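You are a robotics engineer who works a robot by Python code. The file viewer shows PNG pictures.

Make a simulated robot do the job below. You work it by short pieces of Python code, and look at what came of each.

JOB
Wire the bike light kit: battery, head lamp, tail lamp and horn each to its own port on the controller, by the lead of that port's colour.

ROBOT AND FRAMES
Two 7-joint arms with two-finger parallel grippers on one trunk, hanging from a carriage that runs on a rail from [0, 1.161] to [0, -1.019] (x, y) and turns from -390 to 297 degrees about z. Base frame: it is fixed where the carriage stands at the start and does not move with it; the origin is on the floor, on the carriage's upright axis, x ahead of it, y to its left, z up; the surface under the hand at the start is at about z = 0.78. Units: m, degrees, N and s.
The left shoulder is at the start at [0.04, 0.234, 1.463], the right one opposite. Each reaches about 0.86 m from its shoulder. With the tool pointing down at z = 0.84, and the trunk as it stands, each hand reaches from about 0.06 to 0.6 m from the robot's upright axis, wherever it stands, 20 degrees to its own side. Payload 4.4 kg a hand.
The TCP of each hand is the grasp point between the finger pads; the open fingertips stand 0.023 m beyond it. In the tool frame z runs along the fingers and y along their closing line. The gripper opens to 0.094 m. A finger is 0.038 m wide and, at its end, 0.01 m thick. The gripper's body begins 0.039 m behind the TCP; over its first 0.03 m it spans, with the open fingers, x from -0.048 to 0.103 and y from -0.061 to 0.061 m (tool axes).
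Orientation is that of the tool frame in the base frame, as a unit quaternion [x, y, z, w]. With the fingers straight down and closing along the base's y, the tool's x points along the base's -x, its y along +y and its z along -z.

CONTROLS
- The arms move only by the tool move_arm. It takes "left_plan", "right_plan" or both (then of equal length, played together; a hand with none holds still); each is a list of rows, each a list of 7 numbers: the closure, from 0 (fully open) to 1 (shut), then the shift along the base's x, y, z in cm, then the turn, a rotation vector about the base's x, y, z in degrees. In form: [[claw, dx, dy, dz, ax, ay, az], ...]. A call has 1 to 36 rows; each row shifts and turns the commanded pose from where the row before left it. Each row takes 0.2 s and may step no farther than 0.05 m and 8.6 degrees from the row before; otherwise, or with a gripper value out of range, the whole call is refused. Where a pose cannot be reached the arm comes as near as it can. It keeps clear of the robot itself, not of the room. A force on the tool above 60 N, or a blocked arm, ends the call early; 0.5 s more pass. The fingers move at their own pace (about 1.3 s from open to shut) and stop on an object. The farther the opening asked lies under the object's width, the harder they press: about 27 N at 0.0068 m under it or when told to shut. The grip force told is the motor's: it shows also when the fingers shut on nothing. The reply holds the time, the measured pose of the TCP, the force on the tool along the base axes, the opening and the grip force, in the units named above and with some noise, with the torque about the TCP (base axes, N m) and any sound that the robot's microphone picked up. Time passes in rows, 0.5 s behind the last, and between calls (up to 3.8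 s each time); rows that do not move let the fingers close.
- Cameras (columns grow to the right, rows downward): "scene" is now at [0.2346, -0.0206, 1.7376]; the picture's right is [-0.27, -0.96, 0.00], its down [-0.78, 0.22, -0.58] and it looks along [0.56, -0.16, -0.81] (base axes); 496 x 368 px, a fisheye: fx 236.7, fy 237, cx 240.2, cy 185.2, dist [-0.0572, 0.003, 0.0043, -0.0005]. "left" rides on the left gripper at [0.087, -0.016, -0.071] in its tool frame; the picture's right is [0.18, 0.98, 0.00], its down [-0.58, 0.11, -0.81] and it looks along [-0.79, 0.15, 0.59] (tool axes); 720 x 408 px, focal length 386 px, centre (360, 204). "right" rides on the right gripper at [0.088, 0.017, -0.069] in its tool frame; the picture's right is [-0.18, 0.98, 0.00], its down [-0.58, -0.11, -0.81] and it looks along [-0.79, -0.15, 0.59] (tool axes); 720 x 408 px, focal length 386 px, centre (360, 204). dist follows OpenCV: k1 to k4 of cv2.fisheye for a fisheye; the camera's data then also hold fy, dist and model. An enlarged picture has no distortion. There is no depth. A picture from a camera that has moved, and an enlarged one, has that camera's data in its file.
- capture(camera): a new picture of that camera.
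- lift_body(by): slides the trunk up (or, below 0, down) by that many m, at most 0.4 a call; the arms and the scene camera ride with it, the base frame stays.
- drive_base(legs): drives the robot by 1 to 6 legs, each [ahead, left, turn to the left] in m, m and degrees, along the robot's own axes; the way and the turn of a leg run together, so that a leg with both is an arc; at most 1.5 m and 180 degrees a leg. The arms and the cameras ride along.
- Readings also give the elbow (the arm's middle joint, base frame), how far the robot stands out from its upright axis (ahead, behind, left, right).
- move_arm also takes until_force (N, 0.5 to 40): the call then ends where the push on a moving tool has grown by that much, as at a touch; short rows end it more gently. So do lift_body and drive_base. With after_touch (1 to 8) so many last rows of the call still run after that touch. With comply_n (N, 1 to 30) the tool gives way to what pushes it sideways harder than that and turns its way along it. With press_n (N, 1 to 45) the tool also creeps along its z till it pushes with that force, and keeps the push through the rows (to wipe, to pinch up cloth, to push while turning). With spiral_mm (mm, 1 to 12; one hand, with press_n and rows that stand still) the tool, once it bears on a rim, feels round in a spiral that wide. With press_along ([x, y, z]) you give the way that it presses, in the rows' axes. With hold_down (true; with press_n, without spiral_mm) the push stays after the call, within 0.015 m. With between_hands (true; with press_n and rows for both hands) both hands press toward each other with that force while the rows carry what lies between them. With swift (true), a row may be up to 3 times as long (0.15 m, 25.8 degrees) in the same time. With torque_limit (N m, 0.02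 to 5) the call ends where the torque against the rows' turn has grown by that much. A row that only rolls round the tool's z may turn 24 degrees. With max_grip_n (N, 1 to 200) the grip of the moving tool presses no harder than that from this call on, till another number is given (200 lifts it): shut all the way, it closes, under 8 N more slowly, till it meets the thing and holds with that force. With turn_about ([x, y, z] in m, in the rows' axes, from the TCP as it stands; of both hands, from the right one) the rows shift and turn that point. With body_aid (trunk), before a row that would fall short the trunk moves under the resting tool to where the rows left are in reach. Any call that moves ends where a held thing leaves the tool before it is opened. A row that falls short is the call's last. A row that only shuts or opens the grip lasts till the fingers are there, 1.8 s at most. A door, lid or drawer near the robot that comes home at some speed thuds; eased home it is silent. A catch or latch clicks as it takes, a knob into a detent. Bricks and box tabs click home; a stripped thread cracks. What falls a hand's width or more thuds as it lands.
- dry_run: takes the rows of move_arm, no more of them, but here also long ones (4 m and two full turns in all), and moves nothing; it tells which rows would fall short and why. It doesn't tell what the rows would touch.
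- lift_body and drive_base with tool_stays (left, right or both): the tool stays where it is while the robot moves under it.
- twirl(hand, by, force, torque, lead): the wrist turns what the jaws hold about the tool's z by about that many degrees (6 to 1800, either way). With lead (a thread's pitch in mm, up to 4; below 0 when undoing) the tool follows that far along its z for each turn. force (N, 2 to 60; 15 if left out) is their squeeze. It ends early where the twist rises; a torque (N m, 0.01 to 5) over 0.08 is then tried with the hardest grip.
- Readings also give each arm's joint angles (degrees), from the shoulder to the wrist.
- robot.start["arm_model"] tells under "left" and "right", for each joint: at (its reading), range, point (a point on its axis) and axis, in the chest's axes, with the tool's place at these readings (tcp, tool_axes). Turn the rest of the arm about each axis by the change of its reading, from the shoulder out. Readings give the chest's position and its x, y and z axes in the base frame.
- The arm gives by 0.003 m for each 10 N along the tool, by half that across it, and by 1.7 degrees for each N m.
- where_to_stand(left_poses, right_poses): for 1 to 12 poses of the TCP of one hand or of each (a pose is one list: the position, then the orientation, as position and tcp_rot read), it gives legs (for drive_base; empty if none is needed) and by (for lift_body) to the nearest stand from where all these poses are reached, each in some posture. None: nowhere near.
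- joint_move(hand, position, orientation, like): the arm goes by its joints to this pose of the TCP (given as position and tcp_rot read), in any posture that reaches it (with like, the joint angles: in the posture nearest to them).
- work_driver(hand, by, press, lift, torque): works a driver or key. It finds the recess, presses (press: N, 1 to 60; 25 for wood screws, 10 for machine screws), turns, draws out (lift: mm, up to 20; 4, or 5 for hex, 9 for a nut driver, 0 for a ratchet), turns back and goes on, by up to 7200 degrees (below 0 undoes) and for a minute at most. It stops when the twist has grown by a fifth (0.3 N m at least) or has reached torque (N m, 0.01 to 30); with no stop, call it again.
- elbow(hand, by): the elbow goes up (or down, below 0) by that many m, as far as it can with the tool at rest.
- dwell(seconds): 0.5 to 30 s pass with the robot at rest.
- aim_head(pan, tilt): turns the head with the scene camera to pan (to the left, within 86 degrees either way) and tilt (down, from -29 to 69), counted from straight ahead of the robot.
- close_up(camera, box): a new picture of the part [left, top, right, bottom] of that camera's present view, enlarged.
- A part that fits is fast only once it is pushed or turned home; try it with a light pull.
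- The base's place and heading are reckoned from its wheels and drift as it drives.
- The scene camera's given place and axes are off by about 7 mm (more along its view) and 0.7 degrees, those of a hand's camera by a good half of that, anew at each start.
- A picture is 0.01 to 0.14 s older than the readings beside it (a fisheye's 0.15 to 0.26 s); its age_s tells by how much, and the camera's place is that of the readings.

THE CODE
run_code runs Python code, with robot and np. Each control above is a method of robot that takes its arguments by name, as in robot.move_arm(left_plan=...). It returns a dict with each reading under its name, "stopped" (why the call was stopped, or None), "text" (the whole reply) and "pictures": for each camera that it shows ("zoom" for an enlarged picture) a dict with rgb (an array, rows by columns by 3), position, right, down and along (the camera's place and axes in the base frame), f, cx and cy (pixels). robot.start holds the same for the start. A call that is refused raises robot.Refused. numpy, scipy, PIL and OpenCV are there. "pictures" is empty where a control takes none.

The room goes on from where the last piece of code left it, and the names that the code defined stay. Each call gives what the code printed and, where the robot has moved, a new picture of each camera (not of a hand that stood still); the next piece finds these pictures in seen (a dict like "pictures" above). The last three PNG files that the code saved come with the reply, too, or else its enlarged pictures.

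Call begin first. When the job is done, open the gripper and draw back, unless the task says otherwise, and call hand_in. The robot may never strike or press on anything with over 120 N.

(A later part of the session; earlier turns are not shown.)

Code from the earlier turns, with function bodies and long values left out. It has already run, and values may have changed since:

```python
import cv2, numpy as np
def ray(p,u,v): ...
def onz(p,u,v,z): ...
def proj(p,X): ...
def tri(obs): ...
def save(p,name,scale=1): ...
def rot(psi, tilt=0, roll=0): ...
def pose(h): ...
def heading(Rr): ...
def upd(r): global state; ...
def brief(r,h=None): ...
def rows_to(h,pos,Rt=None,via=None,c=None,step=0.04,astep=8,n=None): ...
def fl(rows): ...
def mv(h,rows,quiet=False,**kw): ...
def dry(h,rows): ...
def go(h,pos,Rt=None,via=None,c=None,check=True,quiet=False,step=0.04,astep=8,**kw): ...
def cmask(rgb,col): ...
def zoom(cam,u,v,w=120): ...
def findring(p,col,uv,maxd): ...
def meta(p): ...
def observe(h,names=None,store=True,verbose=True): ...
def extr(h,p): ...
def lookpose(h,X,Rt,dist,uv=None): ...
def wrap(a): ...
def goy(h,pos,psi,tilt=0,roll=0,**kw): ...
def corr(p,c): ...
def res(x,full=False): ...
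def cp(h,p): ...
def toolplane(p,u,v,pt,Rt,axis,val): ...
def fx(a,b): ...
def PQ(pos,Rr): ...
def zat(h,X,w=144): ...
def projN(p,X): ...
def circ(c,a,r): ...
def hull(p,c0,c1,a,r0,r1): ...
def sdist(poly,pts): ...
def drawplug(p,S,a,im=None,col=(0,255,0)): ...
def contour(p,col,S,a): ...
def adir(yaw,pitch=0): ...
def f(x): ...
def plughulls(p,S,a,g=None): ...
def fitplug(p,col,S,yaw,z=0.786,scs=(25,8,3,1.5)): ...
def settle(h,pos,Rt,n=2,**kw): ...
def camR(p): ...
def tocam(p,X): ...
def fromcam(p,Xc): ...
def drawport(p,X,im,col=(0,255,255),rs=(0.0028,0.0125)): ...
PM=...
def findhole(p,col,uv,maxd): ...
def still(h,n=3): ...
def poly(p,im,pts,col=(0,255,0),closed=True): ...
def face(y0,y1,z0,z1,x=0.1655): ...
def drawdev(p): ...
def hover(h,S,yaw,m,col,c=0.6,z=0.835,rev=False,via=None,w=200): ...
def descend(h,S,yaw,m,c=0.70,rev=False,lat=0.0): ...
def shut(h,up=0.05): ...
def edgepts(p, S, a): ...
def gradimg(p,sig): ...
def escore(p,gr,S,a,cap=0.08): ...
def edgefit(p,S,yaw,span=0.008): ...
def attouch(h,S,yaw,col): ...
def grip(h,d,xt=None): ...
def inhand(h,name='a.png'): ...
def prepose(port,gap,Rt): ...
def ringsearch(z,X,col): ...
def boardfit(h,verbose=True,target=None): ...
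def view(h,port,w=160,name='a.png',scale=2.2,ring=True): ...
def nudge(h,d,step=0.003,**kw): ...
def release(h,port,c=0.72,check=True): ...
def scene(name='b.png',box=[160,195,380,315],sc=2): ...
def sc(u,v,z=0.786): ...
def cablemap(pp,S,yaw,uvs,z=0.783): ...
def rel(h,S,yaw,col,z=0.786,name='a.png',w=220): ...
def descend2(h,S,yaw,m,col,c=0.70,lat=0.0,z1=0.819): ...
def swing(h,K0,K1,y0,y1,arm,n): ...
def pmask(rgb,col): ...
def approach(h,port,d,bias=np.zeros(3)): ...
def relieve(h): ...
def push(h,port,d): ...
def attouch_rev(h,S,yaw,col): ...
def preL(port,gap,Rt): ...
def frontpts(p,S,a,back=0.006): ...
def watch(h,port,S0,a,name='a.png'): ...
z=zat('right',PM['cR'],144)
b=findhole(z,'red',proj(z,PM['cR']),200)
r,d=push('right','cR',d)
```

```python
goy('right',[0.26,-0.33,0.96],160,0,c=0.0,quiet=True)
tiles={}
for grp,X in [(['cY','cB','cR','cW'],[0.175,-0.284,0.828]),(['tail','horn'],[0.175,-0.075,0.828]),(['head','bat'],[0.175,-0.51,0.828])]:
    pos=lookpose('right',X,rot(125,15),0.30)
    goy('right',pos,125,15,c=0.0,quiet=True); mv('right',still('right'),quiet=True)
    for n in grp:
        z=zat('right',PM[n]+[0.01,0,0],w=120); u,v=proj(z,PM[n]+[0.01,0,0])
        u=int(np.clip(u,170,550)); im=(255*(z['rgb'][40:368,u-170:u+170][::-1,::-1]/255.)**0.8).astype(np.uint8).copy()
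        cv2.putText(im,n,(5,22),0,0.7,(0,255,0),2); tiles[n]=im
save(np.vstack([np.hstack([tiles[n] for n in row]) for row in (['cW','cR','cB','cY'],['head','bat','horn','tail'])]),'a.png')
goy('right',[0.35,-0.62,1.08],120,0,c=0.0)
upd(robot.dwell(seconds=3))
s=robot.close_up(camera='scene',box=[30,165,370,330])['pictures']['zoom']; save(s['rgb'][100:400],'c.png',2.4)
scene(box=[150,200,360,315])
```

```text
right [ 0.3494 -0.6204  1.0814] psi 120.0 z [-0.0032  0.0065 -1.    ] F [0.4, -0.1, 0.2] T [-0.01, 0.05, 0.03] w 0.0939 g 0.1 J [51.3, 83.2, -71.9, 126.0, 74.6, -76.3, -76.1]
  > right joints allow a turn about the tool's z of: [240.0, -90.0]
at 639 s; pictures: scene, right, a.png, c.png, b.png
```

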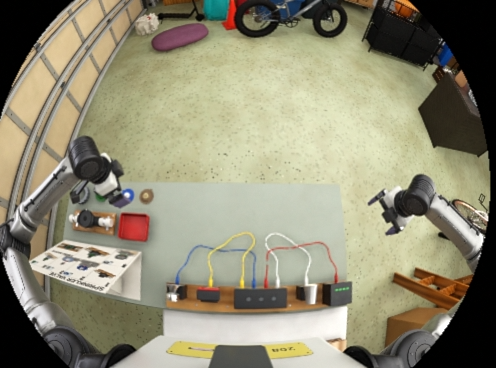

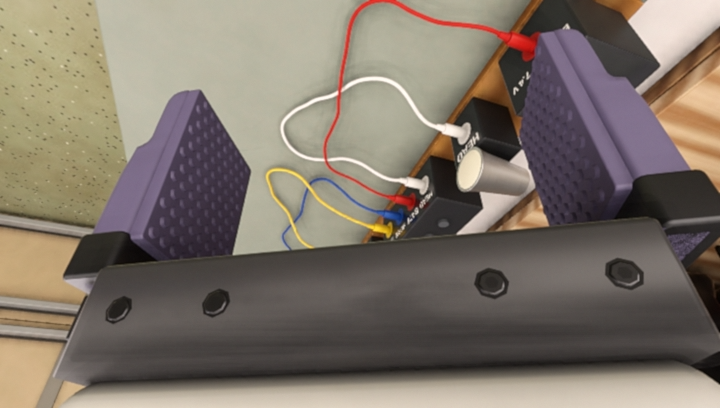

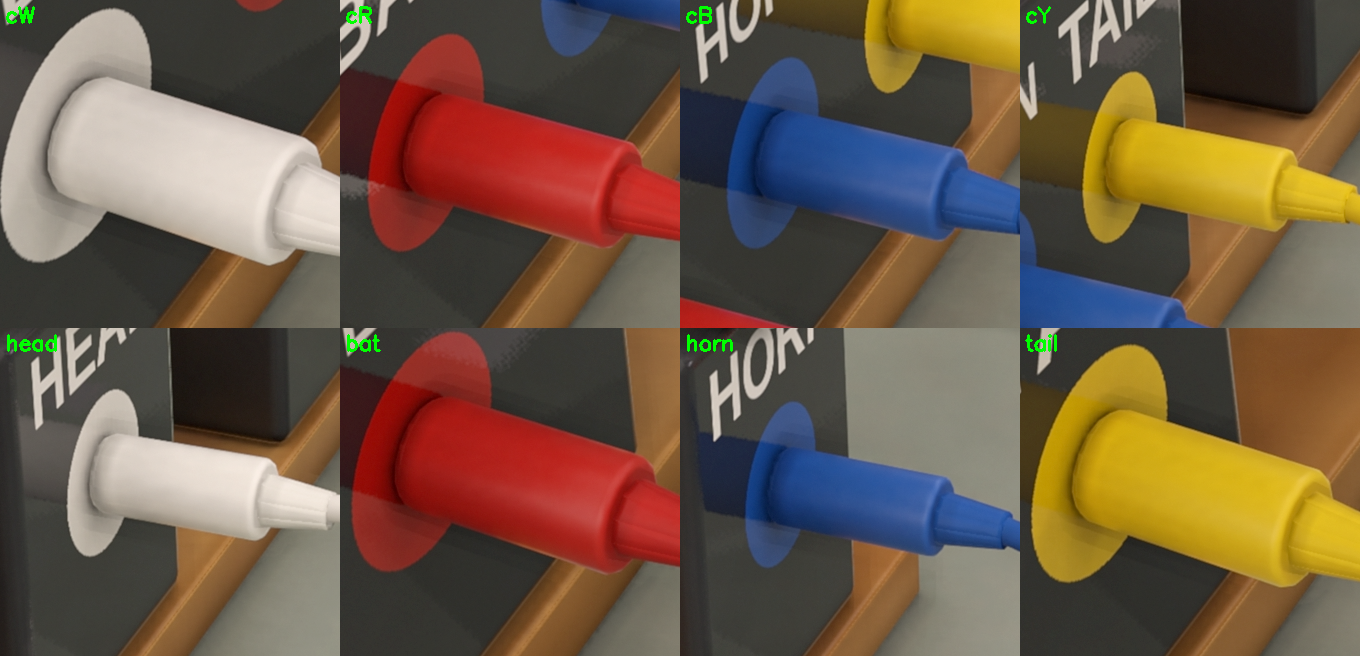

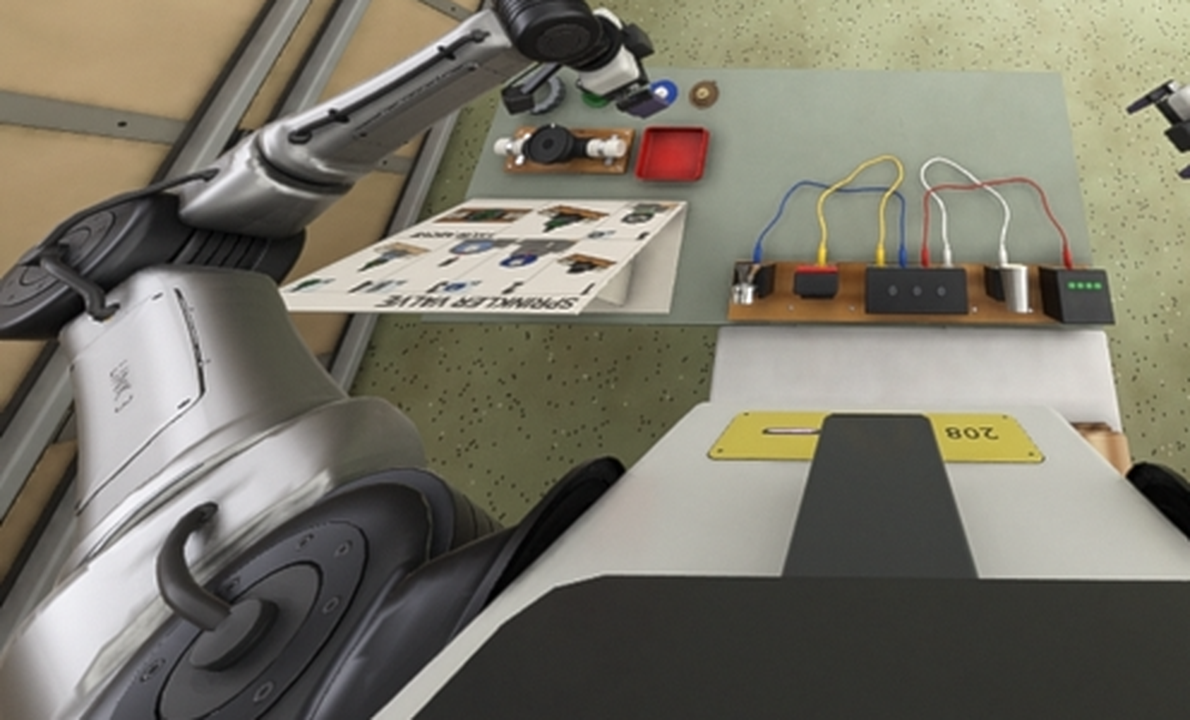

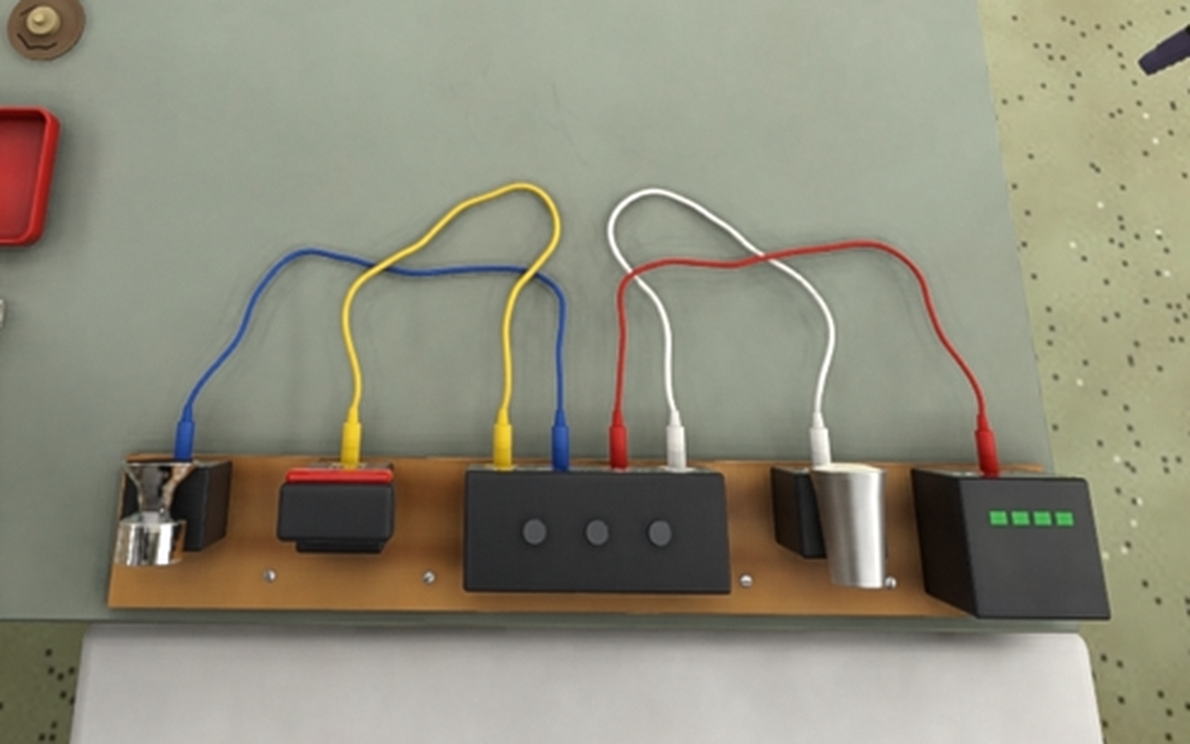

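Request:
hand_in()

```text
Handed in.
```

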